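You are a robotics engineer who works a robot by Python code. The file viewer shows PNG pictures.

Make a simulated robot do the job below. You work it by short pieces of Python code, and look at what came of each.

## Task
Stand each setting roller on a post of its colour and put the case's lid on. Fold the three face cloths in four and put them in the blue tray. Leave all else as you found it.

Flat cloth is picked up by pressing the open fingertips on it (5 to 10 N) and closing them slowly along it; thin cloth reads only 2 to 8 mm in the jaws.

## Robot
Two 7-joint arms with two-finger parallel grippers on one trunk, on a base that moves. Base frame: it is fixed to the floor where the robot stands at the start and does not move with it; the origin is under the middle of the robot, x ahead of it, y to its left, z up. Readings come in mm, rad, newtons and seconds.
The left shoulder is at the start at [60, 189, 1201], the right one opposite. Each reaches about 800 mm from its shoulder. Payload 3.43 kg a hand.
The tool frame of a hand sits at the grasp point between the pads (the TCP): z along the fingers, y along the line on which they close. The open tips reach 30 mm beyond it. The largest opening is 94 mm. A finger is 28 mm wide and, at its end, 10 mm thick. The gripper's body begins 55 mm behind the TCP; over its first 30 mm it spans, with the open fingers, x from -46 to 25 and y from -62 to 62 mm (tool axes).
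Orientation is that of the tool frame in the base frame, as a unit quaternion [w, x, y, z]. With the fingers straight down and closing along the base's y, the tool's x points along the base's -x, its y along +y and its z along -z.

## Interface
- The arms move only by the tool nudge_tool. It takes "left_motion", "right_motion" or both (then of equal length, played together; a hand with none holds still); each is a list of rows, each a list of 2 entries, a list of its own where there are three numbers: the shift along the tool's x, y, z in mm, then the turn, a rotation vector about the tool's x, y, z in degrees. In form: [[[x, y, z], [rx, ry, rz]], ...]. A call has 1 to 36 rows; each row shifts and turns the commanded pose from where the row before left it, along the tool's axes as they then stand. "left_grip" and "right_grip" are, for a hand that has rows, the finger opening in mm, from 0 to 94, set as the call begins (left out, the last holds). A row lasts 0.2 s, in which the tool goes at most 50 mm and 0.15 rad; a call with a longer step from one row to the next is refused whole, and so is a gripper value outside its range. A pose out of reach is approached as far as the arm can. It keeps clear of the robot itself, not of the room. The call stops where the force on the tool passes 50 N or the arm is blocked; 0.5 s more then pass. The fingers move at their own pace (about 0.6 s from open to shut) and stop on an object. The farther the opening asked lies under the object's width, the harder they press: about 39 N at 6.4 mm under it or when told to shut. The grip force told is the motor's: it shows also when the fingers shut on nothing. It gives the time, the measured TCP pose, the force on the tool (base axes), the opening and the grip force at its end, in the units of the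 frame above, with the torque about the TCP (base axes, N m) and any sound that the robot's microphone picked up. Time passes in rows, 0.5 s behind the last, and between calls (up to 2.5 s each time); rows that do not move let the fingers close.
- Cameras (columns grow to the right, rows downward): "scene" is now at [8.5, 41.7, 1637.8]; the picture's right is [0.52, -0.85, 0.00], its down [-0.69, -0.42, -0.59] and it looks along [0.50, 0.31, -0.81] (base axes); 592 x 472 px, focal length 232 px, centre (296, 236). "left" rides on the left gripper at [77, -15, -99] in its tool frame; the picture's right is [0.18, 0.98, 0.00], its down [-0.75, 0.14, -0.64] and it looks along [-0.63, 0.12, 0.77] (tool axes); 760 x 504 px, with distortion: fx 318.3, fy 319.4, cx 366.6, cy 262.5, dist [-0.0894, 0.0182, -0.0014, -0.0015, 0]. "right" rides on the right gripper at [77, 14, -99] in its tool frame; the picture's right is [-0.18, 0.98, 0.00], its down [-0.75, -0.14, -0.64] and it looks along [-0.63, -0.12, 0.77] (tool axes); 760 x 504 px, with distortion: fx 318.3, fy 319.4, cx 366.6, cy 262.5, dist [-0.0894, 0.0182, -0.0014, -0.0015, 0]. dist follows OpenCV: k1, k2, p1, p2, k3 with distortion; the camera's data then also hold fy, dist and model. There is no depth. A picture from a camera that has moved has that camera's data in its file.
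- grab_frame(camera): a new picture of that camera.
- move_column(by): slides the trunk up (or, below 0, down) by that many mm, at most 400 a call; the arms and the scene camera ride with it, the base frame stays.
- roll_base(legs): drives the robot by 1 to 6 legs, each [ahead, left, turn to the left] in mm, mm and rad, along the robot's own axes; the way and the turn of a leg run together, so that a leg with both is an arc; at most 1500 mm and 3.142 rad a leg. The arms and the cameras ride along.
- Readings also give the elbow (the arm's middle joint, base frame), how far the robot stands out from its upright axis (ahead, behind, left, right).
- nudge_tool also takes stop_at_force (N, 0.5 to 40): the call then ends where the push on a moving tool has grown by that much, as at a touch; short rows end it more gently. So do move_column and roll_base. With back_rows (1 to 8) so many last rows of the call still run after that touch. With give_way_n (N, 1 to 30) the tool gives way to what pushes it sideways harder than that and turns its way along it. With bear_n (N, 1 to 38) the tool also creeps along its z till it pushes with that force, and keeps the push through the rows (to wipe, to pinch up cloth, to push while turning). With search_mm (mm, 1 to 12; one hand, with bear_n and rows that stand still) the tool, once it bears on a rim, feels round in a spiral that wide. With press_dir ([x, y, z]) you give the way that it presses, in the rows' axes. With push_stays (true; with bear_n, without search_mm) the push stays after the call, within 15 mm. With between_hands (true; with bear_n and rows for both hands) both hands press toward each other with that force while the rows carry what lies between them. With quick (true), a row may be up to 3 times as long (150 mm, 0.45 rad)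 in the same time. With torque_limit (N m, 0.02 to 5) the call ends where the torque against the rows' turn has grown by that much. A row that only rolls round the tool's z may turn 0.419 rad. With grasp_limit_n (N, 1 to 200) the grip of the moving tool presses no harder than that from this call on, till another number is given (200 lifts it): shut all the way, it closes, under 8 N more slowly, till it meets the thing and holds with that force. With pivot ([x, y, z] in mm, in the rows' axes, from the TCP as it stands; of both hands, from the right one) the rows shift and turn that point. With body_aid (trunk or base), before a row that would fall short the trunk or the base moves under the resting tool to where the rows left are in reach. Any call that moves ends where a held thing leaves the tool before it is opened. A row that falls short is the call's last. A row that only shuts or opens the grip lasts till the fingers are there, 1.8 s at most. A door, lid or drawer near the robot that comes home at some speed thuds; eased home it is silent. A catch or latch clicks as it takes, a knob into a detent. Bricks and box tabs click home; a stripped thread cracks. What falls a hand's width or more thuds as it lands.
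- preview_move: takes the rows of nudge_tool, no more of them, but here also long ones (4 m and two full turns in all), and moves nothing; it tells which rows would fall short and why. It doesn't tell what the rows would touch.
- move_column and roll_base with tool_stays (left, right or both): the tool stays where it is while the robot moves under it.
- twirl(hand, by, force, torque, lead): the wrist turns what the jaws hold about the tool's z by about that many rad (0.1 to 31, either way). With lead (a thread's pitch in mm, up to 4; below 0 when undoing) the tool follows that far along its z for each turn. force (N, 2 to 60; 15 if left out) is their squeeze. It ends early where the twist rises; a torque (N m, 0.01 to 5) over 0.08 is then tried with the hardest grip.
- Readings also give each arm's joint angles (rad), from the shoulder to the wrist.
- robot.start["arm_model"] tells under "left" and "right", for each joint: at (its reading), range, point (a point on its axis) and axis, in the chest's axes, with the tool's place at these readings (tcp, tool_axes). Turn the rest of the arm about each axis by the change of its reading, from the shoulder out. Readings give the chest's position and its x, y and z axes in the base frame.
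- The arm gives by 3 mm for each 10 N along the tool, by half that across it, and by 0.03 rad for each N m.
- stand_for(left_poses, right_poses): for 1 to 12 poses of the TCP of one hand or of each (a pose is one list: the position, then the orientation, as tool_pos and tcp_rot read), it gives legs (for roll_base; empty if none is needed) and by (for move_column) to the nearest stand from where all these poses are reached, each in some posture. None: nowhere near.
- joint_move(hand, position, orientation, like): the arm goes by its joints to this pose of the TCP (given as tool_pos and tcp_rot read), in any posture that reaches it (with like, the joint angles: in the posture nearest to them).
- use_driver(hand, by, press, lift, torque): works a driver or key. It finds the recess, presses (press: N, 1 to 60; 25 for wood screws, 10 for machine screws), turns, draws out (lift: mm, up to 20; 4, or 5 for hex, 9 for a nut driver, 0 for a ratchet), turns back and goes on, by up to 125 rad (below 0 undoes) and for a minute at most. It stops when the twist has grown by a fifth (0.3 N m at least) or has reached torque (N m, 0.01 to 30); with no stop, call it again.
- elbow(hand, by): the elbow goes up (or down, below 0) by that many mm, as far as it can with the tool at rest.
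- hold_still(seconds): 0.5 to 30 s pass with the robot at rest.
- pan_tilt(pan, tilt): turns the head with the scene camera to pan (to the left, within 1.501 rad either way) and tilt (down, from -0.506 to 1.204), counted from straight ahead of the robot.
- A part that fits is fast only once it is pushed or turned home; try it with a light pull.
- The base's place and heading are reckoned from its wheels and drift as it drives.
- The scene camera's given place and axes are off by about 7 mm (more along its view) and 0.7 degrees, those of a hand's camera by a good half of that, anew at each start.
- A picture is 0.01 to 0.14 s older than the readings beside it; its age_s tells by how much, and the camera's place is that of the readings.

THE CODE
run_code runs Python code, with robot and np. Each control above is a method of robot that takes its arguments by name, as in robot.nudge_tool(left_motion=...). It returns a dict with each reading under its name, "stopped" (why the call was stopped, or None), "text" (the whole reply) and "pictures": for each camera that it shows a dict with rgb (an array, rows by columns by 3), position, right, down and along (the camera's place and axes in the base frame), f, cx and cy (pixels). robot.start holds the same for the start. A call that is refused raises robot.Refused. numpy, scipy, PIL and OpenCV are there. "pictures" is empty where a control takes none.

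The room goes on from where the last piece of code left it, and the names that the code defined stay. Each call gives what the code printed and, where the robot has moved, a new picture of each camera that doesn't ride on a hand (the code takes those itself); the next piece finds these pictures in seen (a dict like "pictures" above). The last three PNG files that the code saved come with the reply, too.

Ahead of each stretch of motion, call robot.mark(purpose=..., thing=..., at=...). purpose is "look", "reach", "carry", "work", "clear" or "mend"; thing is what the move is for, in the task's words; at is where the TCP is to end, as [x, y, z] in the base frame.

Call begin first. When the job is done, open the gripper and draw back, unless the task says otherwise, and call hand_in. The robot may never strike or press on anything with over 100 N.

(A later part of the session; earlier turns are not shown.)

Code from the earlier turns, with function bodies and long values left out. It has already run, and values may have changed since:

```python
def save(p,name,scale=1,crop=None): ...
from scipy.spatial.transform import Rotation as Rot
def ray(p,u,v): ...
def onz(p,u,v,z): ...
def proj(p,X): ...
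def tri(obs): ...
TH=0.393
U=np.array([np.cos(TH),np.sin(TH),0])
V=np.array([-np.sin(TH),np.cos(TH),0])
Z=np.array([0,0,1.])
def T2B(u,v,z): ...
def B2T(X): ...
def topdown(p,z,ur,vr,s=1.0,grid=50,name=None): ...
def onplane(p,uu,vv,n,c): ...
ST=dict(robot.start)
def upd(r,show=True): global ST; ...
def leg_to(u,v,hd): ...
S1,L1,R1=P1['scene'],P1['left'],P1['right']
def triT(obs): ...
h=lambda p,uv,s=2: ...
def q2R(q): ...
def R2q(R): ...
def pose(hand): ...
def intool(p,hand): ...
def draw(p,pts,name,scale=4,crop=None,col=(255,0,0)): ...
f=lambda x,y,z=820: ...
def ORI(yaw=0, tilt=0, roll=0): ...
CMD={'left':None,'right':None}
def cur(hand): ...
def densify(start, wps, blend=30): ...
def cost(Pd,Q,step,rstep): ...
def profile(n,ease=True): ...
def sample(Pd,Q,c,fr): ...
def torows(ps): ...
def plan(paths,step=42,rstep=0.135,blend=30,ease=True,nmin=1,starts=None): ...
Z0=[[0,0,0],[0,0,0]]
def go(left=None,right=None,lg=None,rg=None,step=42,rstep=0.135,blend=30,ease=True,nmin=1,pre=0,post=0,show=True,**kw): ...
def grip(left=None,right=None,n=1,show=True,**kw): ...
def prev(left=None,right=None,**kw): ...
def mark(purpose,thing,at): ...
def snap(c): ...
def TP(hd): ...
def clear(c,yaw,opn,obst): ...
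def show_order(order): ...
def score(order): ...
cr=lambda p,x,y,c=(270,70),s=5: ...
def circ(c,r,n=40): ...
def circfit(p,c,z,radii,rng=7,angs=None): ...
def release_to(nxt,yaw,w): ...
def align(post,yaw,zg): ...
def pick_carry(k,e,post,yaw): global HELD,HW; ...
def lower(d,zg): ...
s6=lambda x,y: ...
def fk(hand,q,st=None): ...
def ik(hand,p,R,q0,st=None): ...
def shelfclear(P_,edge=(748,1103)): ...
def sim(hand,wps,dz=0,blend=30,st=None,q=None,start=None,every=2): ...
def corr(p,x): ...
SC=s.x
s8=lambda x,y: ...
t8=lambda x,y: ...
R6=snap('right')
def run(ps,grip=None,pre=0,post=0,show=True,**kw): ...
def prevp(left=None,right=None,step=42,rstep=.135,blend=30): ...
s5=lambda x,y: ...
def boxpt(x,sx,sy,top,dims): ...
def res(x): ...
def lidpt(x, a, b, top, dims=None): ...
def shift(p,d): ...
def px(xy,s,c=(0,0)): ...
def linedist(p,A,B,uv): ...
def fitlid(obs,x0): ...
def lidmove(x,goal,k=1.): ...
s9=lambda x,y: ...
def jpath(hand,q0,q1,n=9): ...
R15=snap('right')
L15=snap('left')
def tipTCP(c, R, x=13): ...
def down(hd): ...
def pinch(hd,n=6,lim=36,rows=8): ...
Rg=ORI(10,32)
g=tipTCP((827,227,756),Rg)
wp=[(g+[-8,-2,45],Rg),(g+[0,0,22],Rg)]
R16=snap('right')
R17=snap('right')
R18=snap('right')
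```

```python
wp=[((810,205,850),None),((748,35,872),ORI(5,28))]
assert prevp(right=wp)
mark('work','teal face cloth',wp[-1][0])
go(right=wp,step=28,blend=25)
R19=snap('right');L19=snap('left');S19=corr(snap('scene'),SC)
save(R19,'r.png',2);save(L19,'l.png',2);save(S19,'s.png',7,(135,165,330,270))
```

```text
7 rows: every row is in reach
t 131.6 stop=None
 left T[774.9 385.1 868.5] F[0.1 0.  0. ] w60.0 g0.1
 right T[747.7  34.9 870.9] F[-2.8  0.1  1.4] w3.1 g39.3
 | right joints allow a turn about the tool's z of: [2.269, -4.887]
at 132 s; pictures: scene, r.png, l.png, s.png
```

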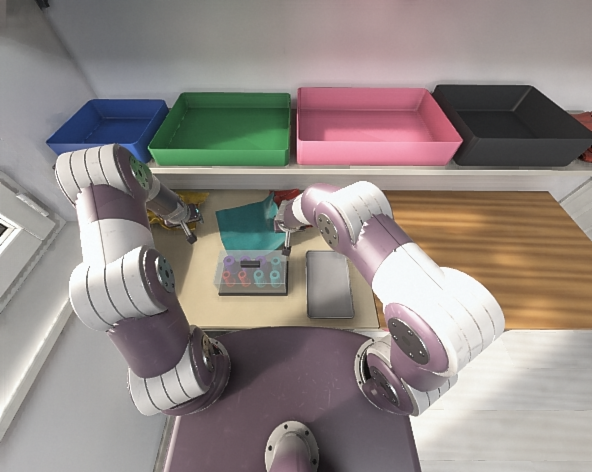

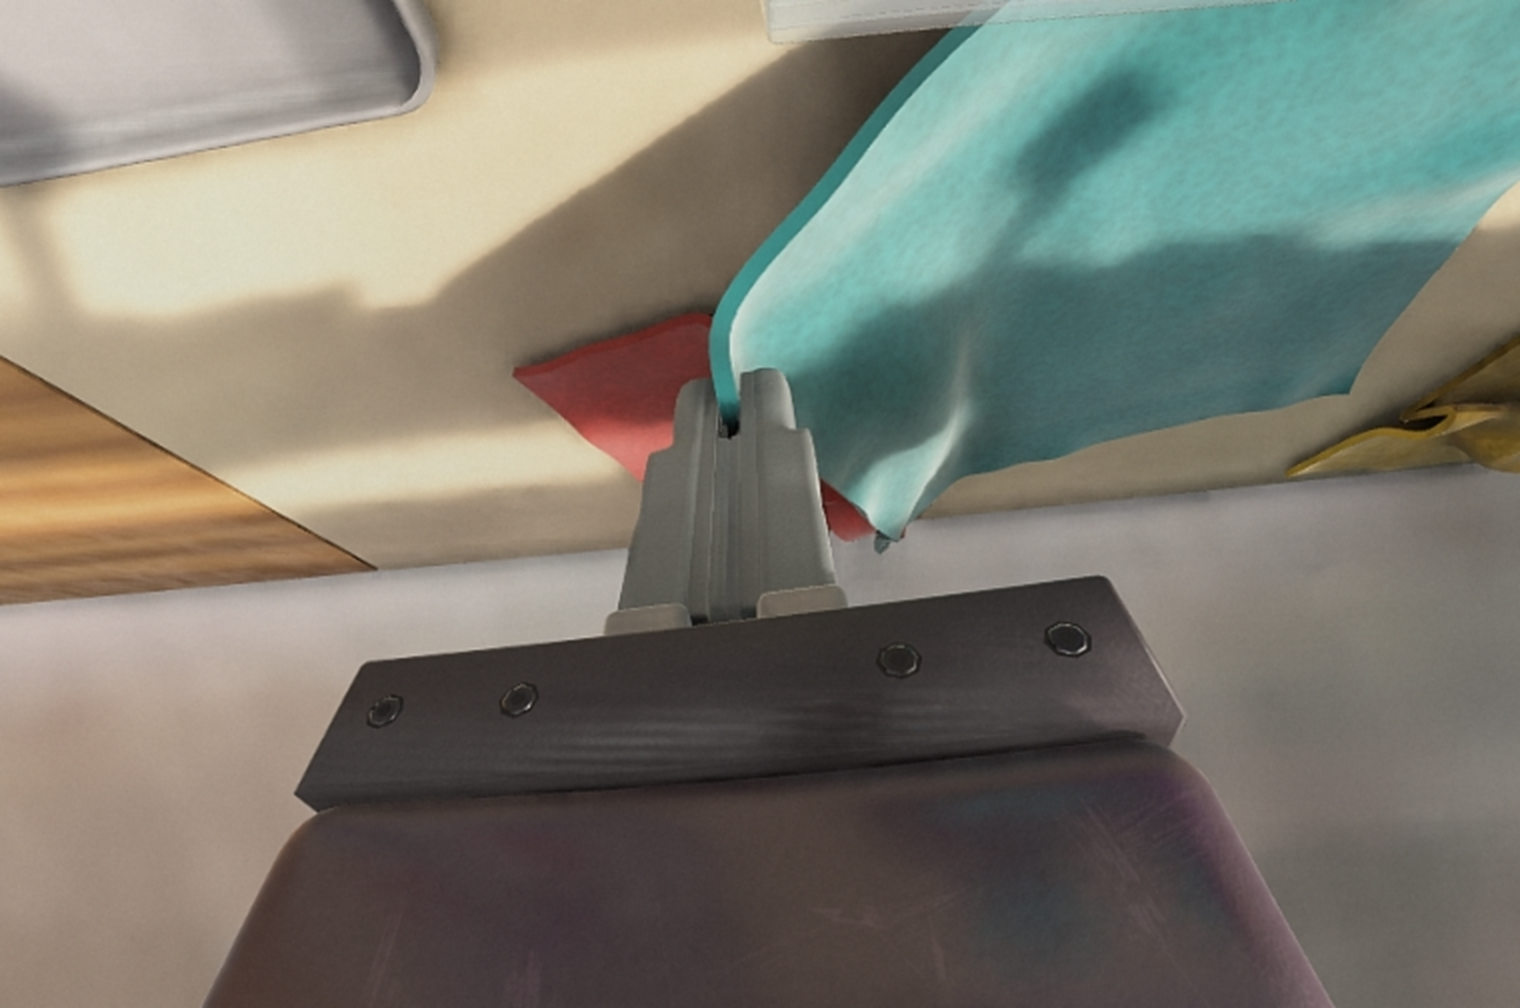

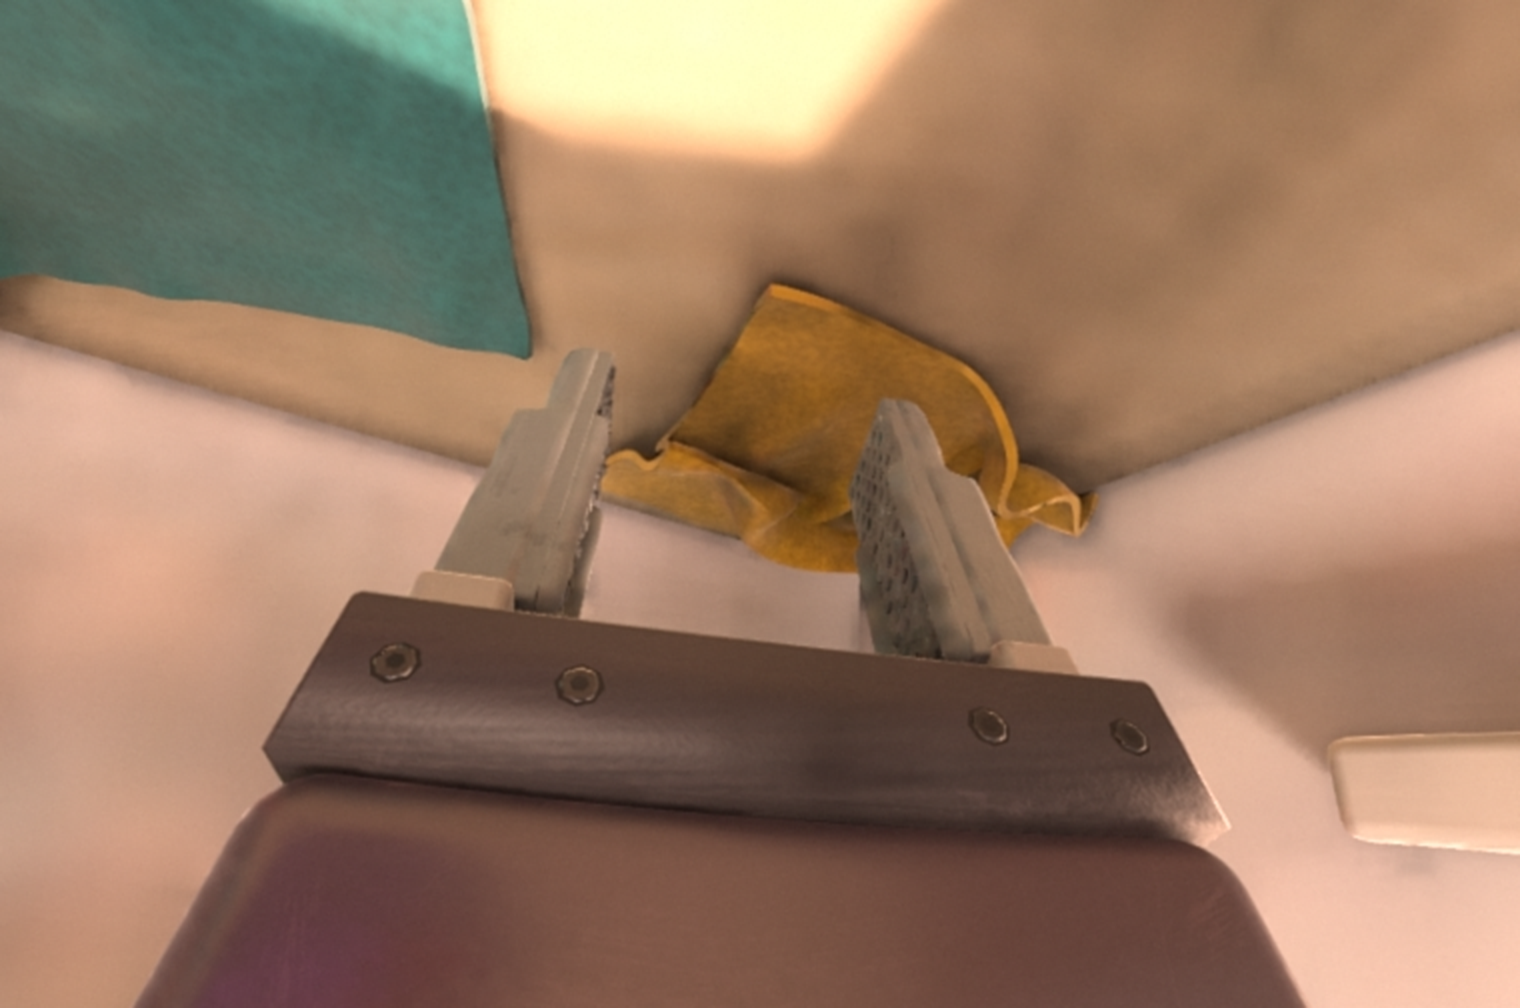

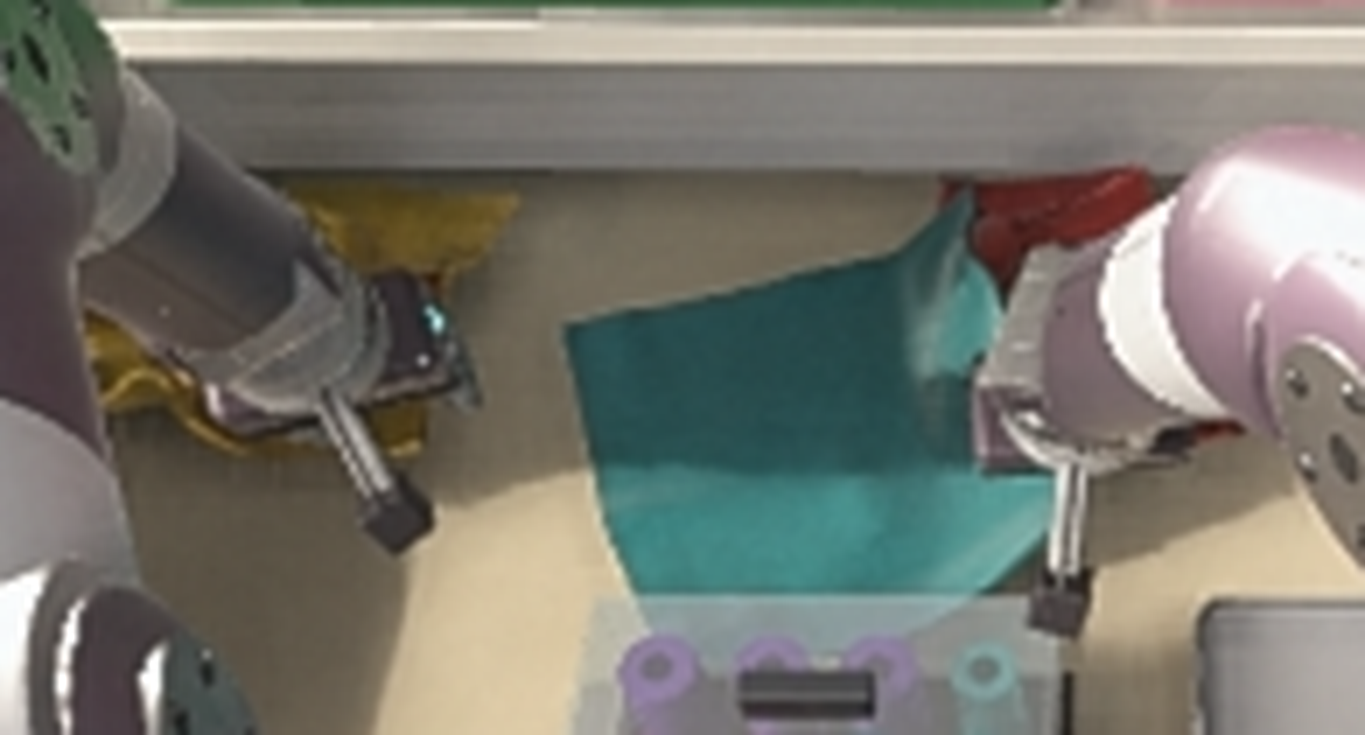

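```python
s7=lambda x,y:(S19,135+(x+.5)/7-.5,165+(y+.5)/7-.5)
print('FL',B2T(onz(*s7(567,327),762)),B2T(onz(*h(L19,(529,357)),762)),'edge',B2T(onz(*s7(640,600),762)),B2T(onz(*s7(895,255),762)),'FR',triT([s7(972,187),h(R19,(880,552))]))
wr=[((715,0,915),ORI(8,20)),((688,-65,990),ORI(10,12))]
wl=[((690,350,900),ORI(18,15)),((600,290,960),ORI(10,0))]
assert prevp(left=wl,right=wr)
mark('carry','teal face cloth',(688,-65,1260))
go(left=wl,right=wr,step=32)
for hd in('left','right'):
    P_,Rr=fk(hd,ST[hd+'_joint angles']);print(hd,ST[hd+'_joint angles'],[B2T(p) for p in P_[[3,5]]])
upd(robot.move_column(by=260));CMD['left']=CMD['right']=None
R20=snap('right');L20=snap('left');S20=corr(snap('scene'),SC)
save(R20,'r.png',1.5);save(L20,'l.png',1.5);save(S20,'s.png',4,(160,160,460,380))
```

```text
FL [908.1 347.8 762. ] [910.7 350.3 762. ] edge [718.2 270.5 762. ] [968.  157.4 762. ] FR (array([983.3, 107.5, 805. ]), [0.0, 0.0])
7 rows: every row is in reach
t 134.1 stop=None
 left T[600.8 289.  961.4] F[-0.2  0.1 -0.1] w60.0 g0.1
 right T[688.4 -65.4 989.1] F[-1.   0.2  0.3] w3.1 g38.7
 | left joints allow a turn about the tool's z of: [2.793, -2.967] | right joints allow a turn about the tool's z of: [2.793, -3.142]
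left [0.281, 0.192, 0.175, 2.173, -0.002, 0.604, -0.096] [array([ 425. ,  238.2, 1370.3]), array([ 599.7,  288. , 1167. ])]
right [-0.291, 0.028, 0.604, 1.67, -0.049, 0.63, 0.152] [array([ 429.6, -136.4, 1345. ]), array([ 644.8,  -72.8, 1190.1])]
t 138.2 stop=None
 left T[ 600.2  289.7 1220.3] F[ 0.2 -0.1  0. ] w60.0 g0.0
 right T[ 688.   -64.5 1248.9] F[-1.5  0.1  0.6] w3.1 g38.8
at 140 s; pictures: scene, r.png, l.png, s.png
```

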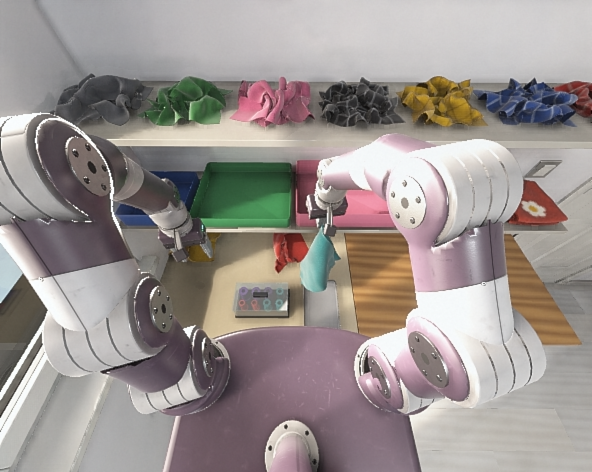

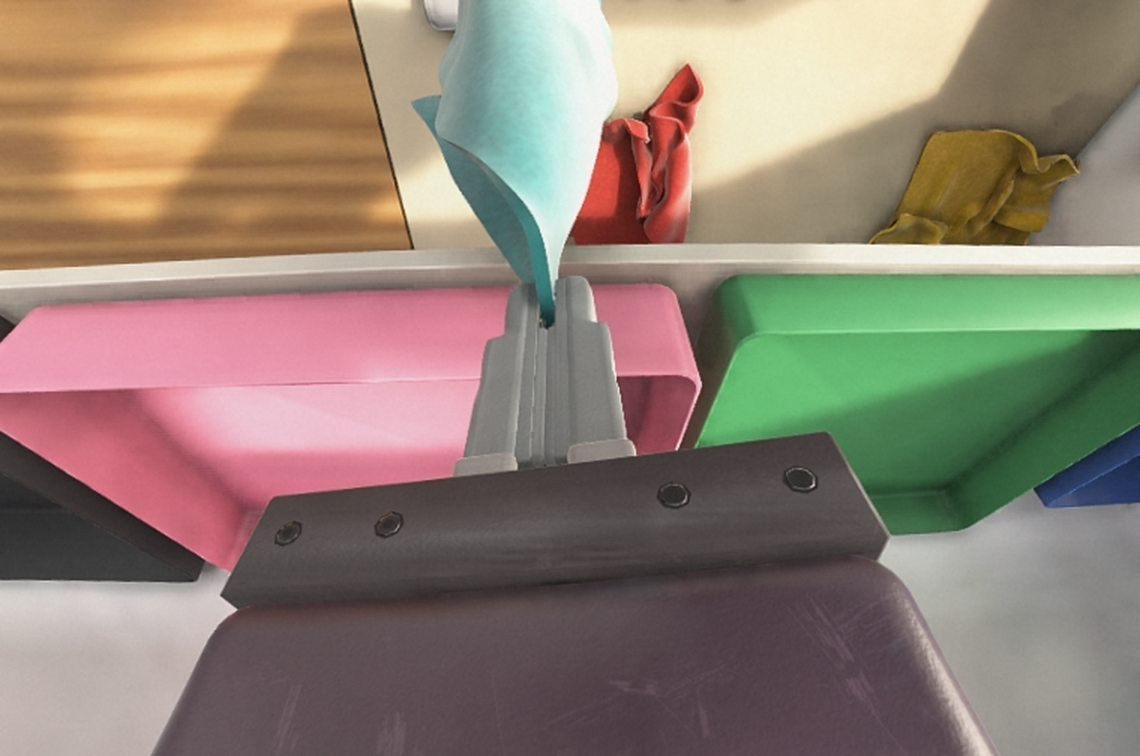

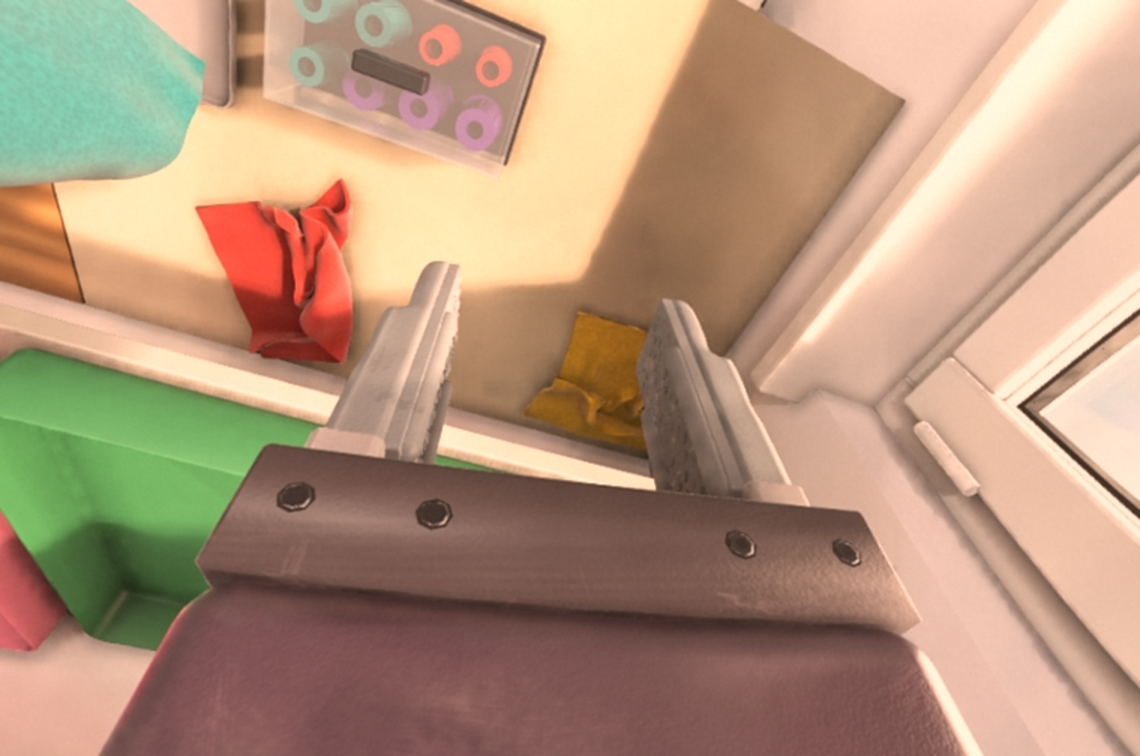

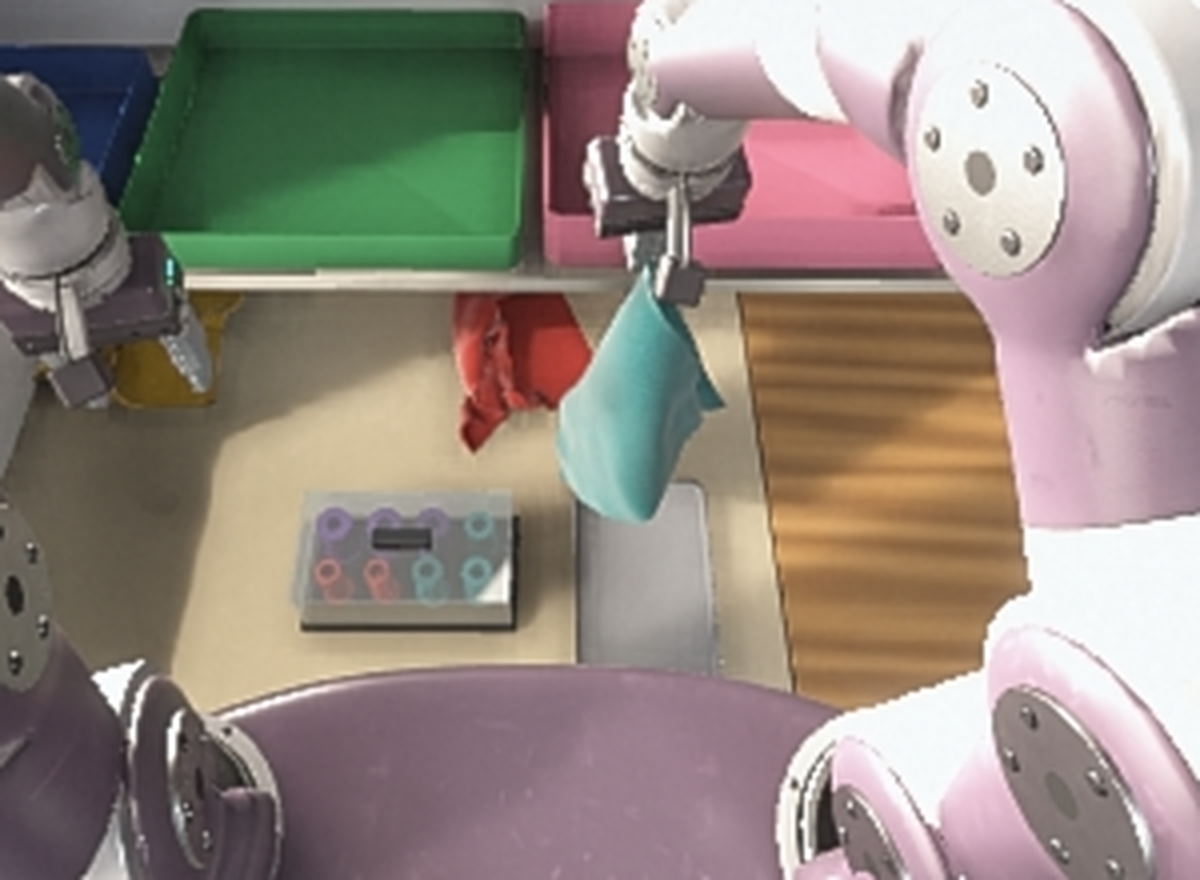

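```python
print('blue tray/shelf check',triT([h(R20,(1036,490),1.5),(S20,160+155/4,160+135/4)]) )
x,y,hd_=ST['robot x, y, heading'];b=B2T([x,y,0]);print(b)
DV=-395
wr=[((600,-150,1252),ORI(-20,5)),((530,-195,1252),ORI(-45,0))]
wl=[((560,215,1225),ORI(-25,0))]
assert prevp(left=wl,right=wr)
mark('carry','teal face cloth',(530,-195+DV,1252))
go(left=wl,right=wr,step=30)
lg=leg_to(b[0],b[1]+DV,TH);print(lg)
upd(robot.roll_base(legs=[lg]));CMD['left']=CMD['right']=None
print(ST['robot x, y, heading'],B2T(ST['chest position']),ST['right_joint angles'])
R21=snap('right');L21=snap('left');S21=corr(snap('scene'),SC)
save(R21,'r.png',1.5);save(L21,'l.png',1.5);save(S21,'s.png',4,(160,160,460,380))
```

```text
blue tray/shelf check (array([ 902.5,  351.4, 1169.3]), [32.6, 32.6])
[251.3  20.4   0. ]
9 rows: every row is in reach
t 145.8 stop=None
 left T[ 559.2  215.  1225.1] F[0.1 0.2 0.2] w60.0 g0.0
 right T[ 530.  -196.8 1252.6] F[ 0.   0.  -0.4] w2.9 g39.0
 | left joints allow a turn about the tool's z of: [2.443, -3.491] | right joints allow a turn about the tool's z of: [2.269, -3.665]
[1.2774910447222125, -395.03683389782964, 0.006000000000000005]
t 148.8 stop=None
 left T[ 559.1 -174.3 1224.5] F[0.4 0.5 0.1] w60.0 g0.0
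 right T[ 532.4 -586.4 1253. ] F[ 0.1  0.  -0.3] w2.9 g39.5
[374.1, -249.2, 0.392] [ 250.7 -373.7 1340.8] [0.113, -0.271, 0.469, 2.246, 0.005, 0.702, 0.663]
at 151 s; pictures: scene, r.png, l.png, s.png
```

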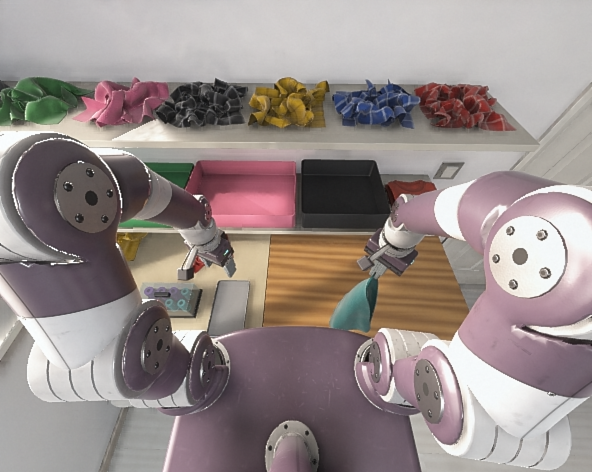

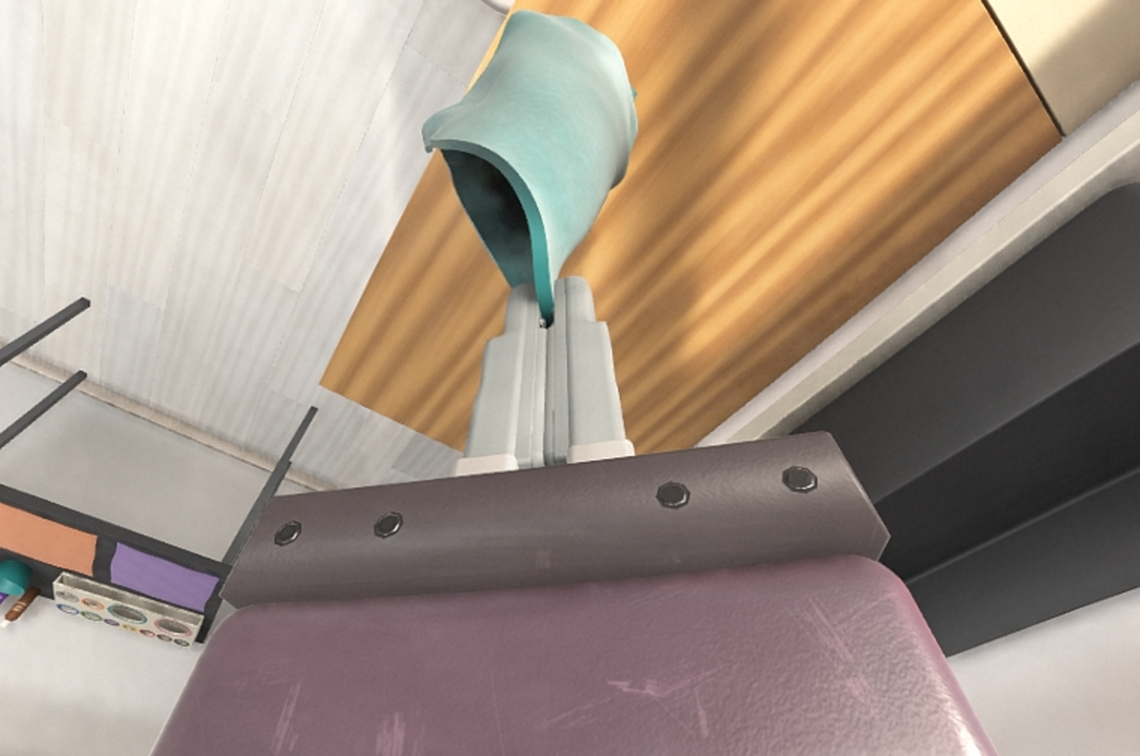

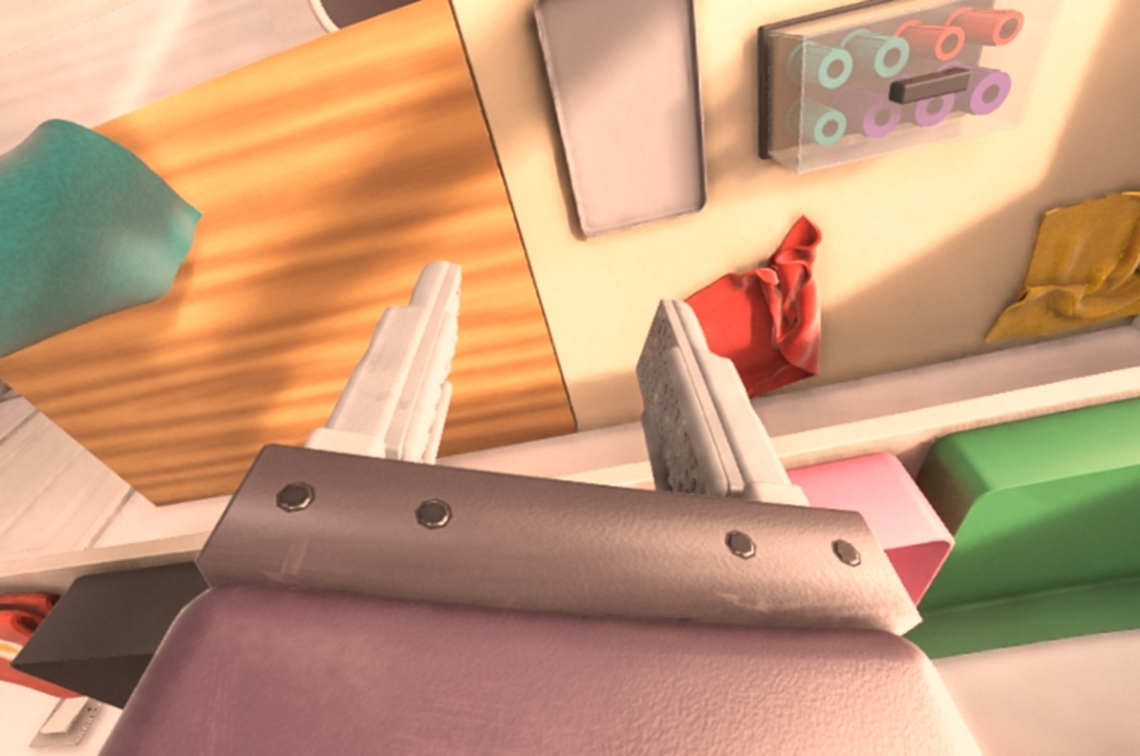

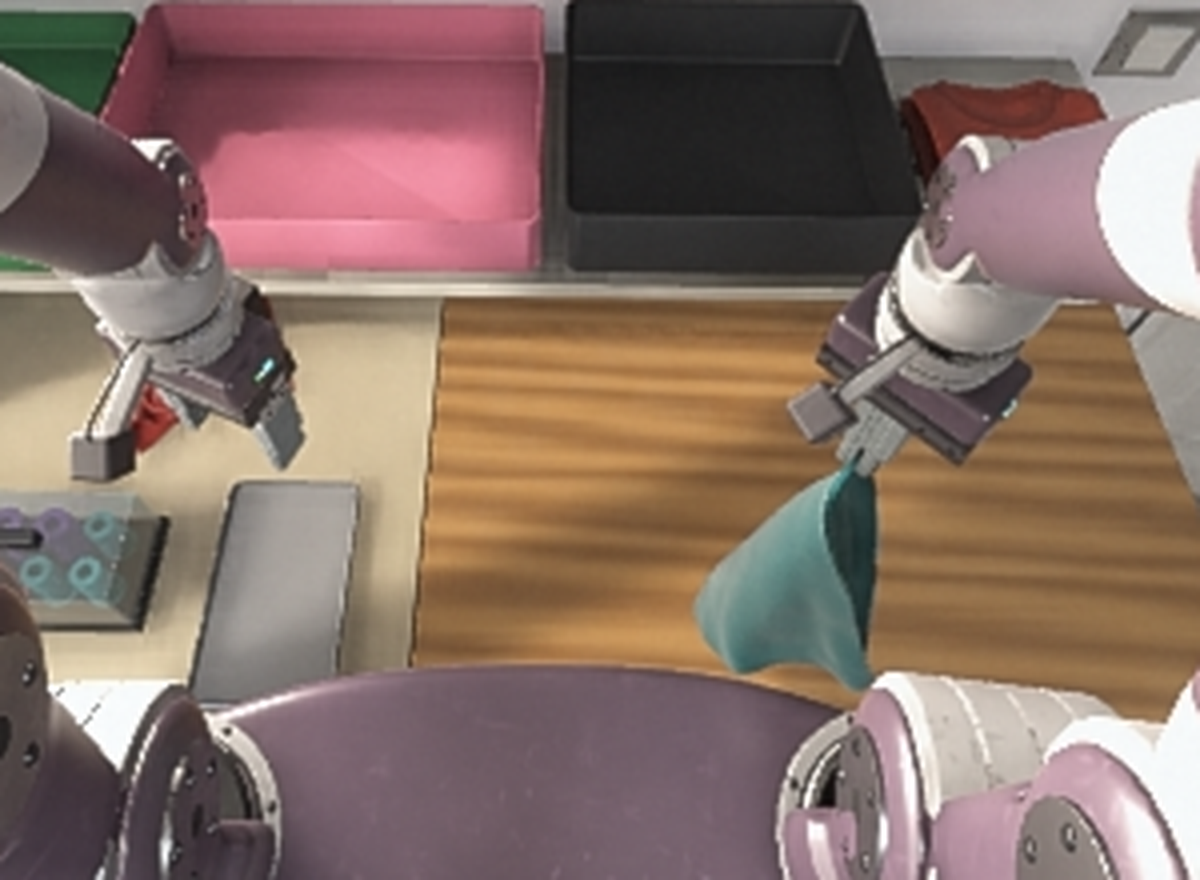

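```python
print('tip',triT([h(L21,(201,213),1.5),h(R21,(637,93),1.5)]))
print('wing',triT([(S21,160+866/4,160+686/4),h(R21,(427,150),1.5)]))
print('junction',B2T(onz(*h(L21,(452,5),1.5),758)),B2T(onz(*h(L21,(578,430),1.5),758)),'front',B2T(onz(*h(L21,(100,127),1.5),758)),B2T(onz(*h(R21,(320,385),1.5),758)),'shelf edge',B2T(onz(*h(R21,(900,275),1.5),1091)),B2T(onz(*h(R21,(900,300),1.5),1113)))
print('shelf tri',triT([h(R20,(722,277),1.5),h(L20,(12,352),1.5)]),triT([h(R20,(742,335),1.5),h(L21,(985,492),1.5)]))
upd_=None
wp=[((505,-610,1255),None),((530,-585,1165),None),((640,-475,1000),ORI(-45,0)),((725,-390,870),None),((775,-340,812),None)]
sim('right',wp,dz=-80);
```

```text
tip (array([ 564.1, -527. ,  871.3]), [17.3, 17.3])
wing (array([ 456.1, -653.8,  942.4]), [0.8, 0.8])
junction [ 456.5 -244.6  758. ] [1033.7 -246.1  758. ] front [ 447.3 -662.8  758. ] [  449.9 -1129.1   758. ] shelf edge [ 734.7 -503.4 1091. ] [ 729.  -514.1 1113. ]
shelf tri (array([ 757.9,   33.9, 1122.5]), [1.2, 1.2]) (array([ 753.5,   34.6, 1166.4]), [4.5, 4.5])
[ 532.4 -586.4 1253. ] err 8 q [ 11  -6 -20 246   0  93  67] elb [ 292.3 -561.  1582.3] wr [ 530.1 -586.5 1451.4] shelf 190
[ 515.4 -600.9 1250.8] err 7 q [ 19 -10 -22 251   0  93  59] elb [ 279.1 -557.2 1581.3] wr [ 513.9 -600.9 1449.8] shelf 205
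[ 516.7 -598.3 1213. ] err 0 q [ 17  -7 -12 254   0  80  61] elb [ 303.  -561.7 1582.4] wr [ 517.3 -598.8 1418. ] shelf 194
[ 545.5 -569.5 1141.8] err 0 q [  3  13   3 250   1  49  75] elb [ 389.8 -565.1 1570.2] wr [ 546.  -569.9 1346.8] shelf 157
[ 585.6 -529.4 1081.6] err 0 q [-12  38  10 235   1  31  90] elb [ 471.4 -543.2 1533.7] wr [ 585.9 -529.6 1286.6] shelf 117
[ 625.7 -489.3 1021.4] err 0 q [-23  63  13 215   1  24 101] elb [ 531.4 -511.1 1481.3] wr [ 625.8 -489.3 1226.4] shelf 75
[ 665.6 -449.4  960.9] err 0 q [-31  88  12 190   1  25 109] elb [ 571.  -479.3 1419.8] wr [ 665.6 -449.4 1165.9] shelf 34
[ 705.3 -409.7  900.1] err 0 q [-37 114   7 160   0  32 115] elb [ 594.2 -452.5 1350.5] wr [ 705.3 -409.7 1105.1] shelf -5
[ 747.9 -367.1  843.5] err 0 q [-42 145  -3 122   0  50 120] elb [ 601.5 -432.4 1269.1] wr [ 747.8 -367.1 1048.5] shelf -23
[ 775. -340.  812.] err 0 q [-45 171 -13  85   0  70 123] elb [ 594.  -426.7 1201.6] wr [ 774.9 -340.  1017. ] shelf -17
at 151 s; pictures: none, as the robot has not moved
```

```python
def LEAN(yaw,dr,ang):
    d=np.cos(np.radians(dr))*U+np.sin(np.radians(dr))*V
    return Rot.from_rotvec(np.cross(d,Z)*np.radians(ang)).as_matrix()@ORI(yaw)
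def shelfclear(P_,edge=(740,1092)):
    T=np.array([B2T(p) for p in P_]);m=999
    for i,j,r in((3,4,65),(4,5,48),(5,7,45)):
        for a in np.linspace(0,1 if i<5 else .7,12):
            x=T[i]+(T[j]-T[i])*a
            du=max(edge[0]-x[0],0);dz=max(edge[1]-x[2],x[2]-1215,0)
            m=min(m,np.hypot(du,dz)-r)
    return m
A=np.array([465,-750.]);D=np.array([np.cos(np.radians(48)),np.sin(np.radians(48))])
W=lambda x,z:(*(A+D*x),z)
w1=[(W(0,1215),ORI(-42,0))]
w2=[(W(90,1130),None),(W(200,1030),LEAN(-42,10,5)),(W(310,925),LEAN(-42,15,16)),(W(400,845),LEAN(-42,20,25)),(W(440,812),LEAN(-42,20,27))]
sim('right',w1+w2,every=3)
assert prevp(right=w1+w2)
mark('carry','teal face cloth',w2[-1][0])
go(right=w1,step=30,show=False)
go(right=w2,step=26)
R22=snap('right');L22=snap('left');S22=corr(snap('scene'),SC)
save(R22,'r.png',1.5);save(L22,'l.png',1.5);save(S22,'s.png',5,(230,200,470,360))
```

```text
[ 532.4 -586.4 1253. ] err 0 q [ 11 -26  47 224   0  70  67] elb [ 334.  -565.5 1643.1] wr [ 533.1 -586.8 1458. ] shelf 185
[ 494.  -679.7 1231.3] err 0 q [ 57 -25  52 227   0  61  19] elb [ 340.2 -582.3 1639.1] wr [ 494.3 -679.8 1436.3] shelf 213
[ 495.5 -716.2 1172. ] err 0 q [ 69  -7  65 217   0  39   4] elb [ 390.9 -629.9 1613.6] wr [ 495.4 -716.1 1377. ] shelf 200
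[ 555.  -650.  1089.5] err 0 q [ 36  16  83 199  15  13  23] elb [ 476.3 -624.5 1556.1] wr [ 547.9 -651.2 1294.4] shelf 142
[ 614.8 -583.6 1007.2] err 0 q [  9  22 131 142  51   8  13] elb [ 503.4 -581.  1469.3] wr [ 589.1 -589.2 1210.6] shelf 90
[ 673.7 -518.2  923.6] err 0 q [ -9  51 163  69  88   7  -4] elb [ 501.4 -544.7 1366.4] wr [ 618.9 -533.7 1120.6] shelf 64
[ 734.4 -450.7  843.1] err 0 q [-24 114 141  14 103   5  -4] elb [ 508.2 -514.8 1257.2] wr [ 653.9 -479.4 1029.4] shelf 57
[ 759.4 -423.   812. ] err 0 q [-29 141 111  14 105   3  -1] elb [ 521.4 -499.7 1217.6] wr [ 671.9 -454.8  994.7] shelf 57
20 rows: every row is in reach
t 163.2 stop=None
 left T[ 559.9 -176.3 1224.8] F[0.3 0.2 0. ] w60.0 g0.1
 right T[ 759.4 -423.8  811.5] F[-2.4 -0.1  1.6] w2.8 g38.8
 | right joints allow a turn about the tool's z of: [4.712, -3.665]
at 163 s; pictures: scene, r.png, l.png, s.png
```

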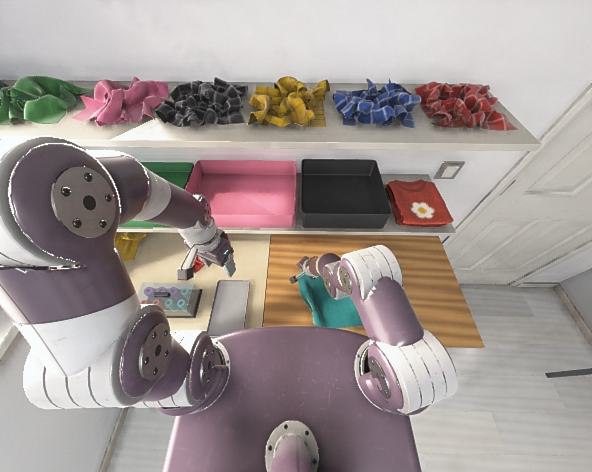

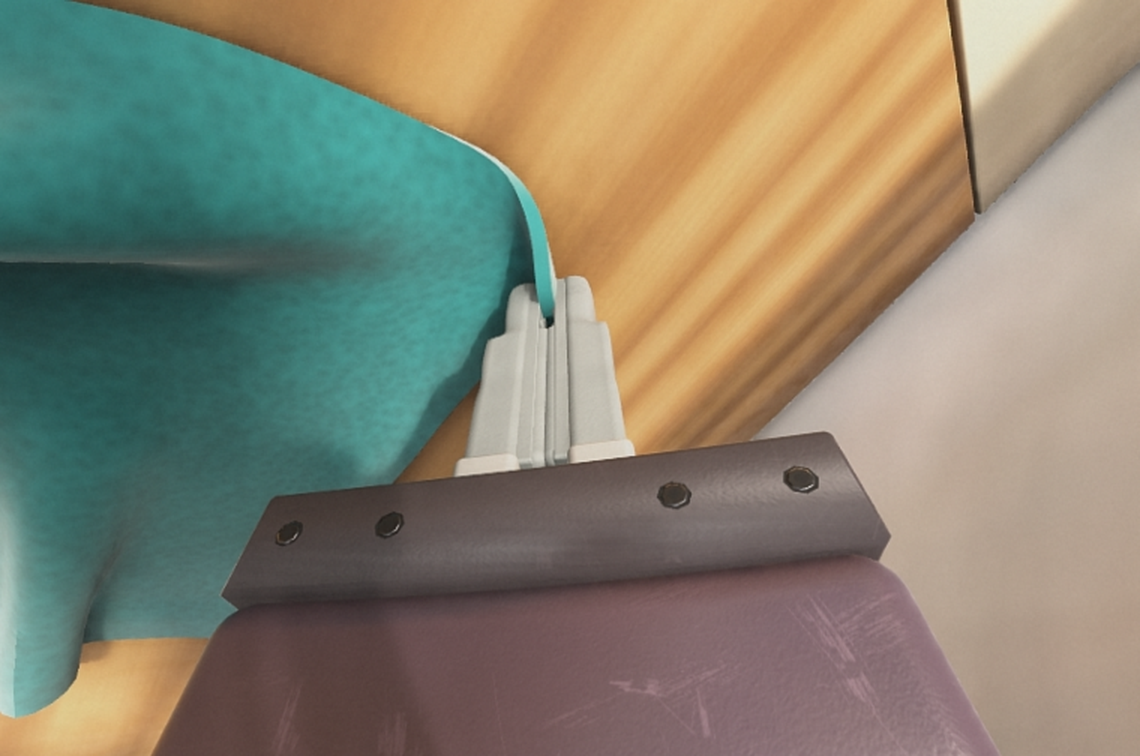

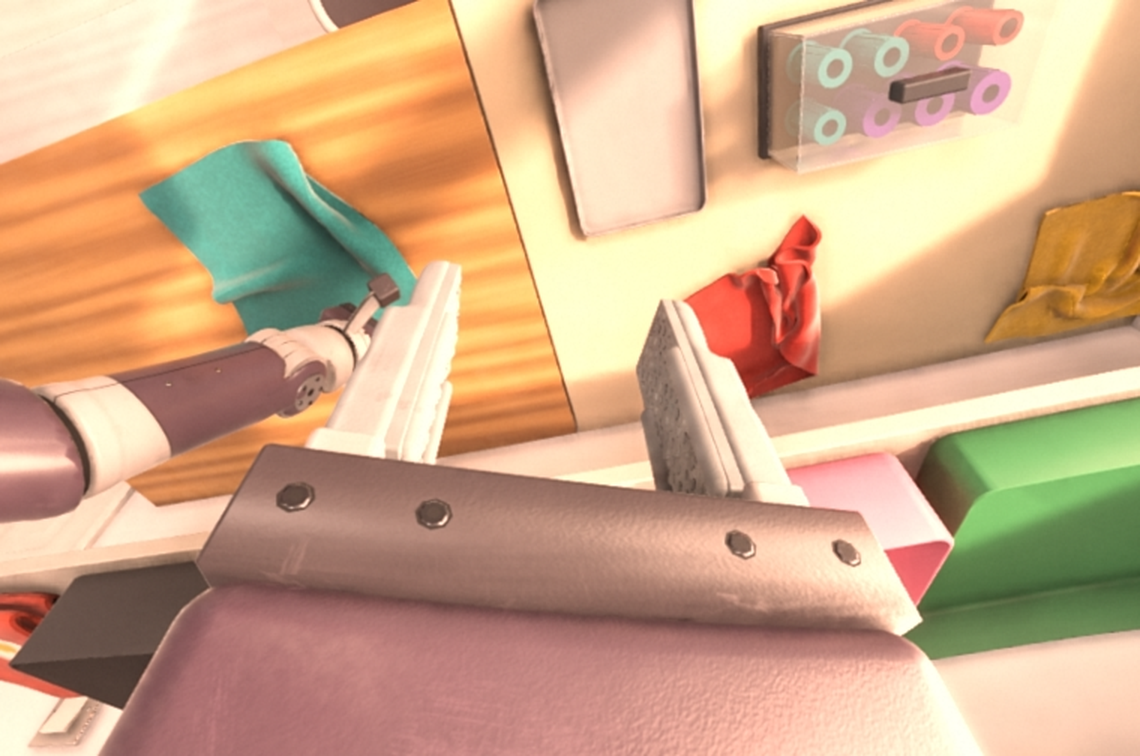

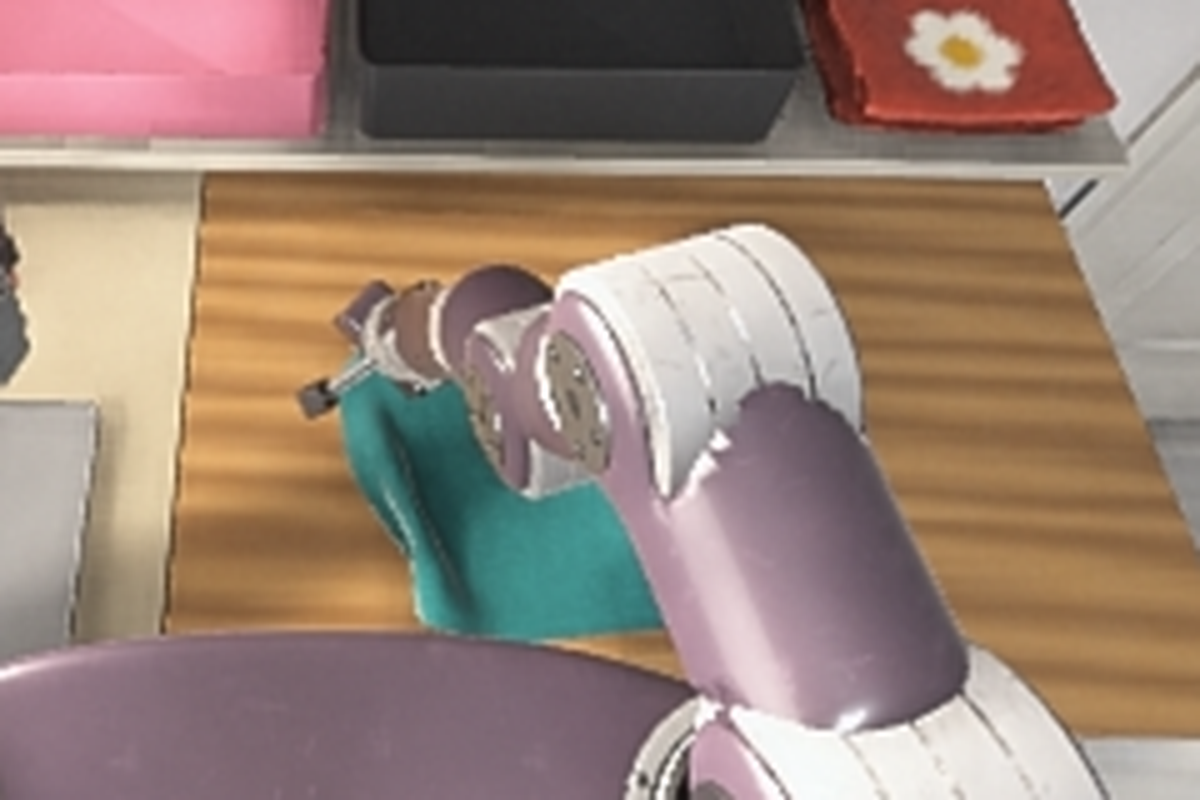

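```python
save(L22,'l.png',6,(75,75,300,250))
topdown(L22,762,(420,860),(-800,-330),2.4,50,'l2.png')
save(R22,'r.png',2)
print(ST['right_joint angles'])
```

```text
[-0.293, 1.389, 1.136, 0.131, 0.956, 0.03, 0.08]
at 163 s; pictures: l.png, l2.png, r.png
```

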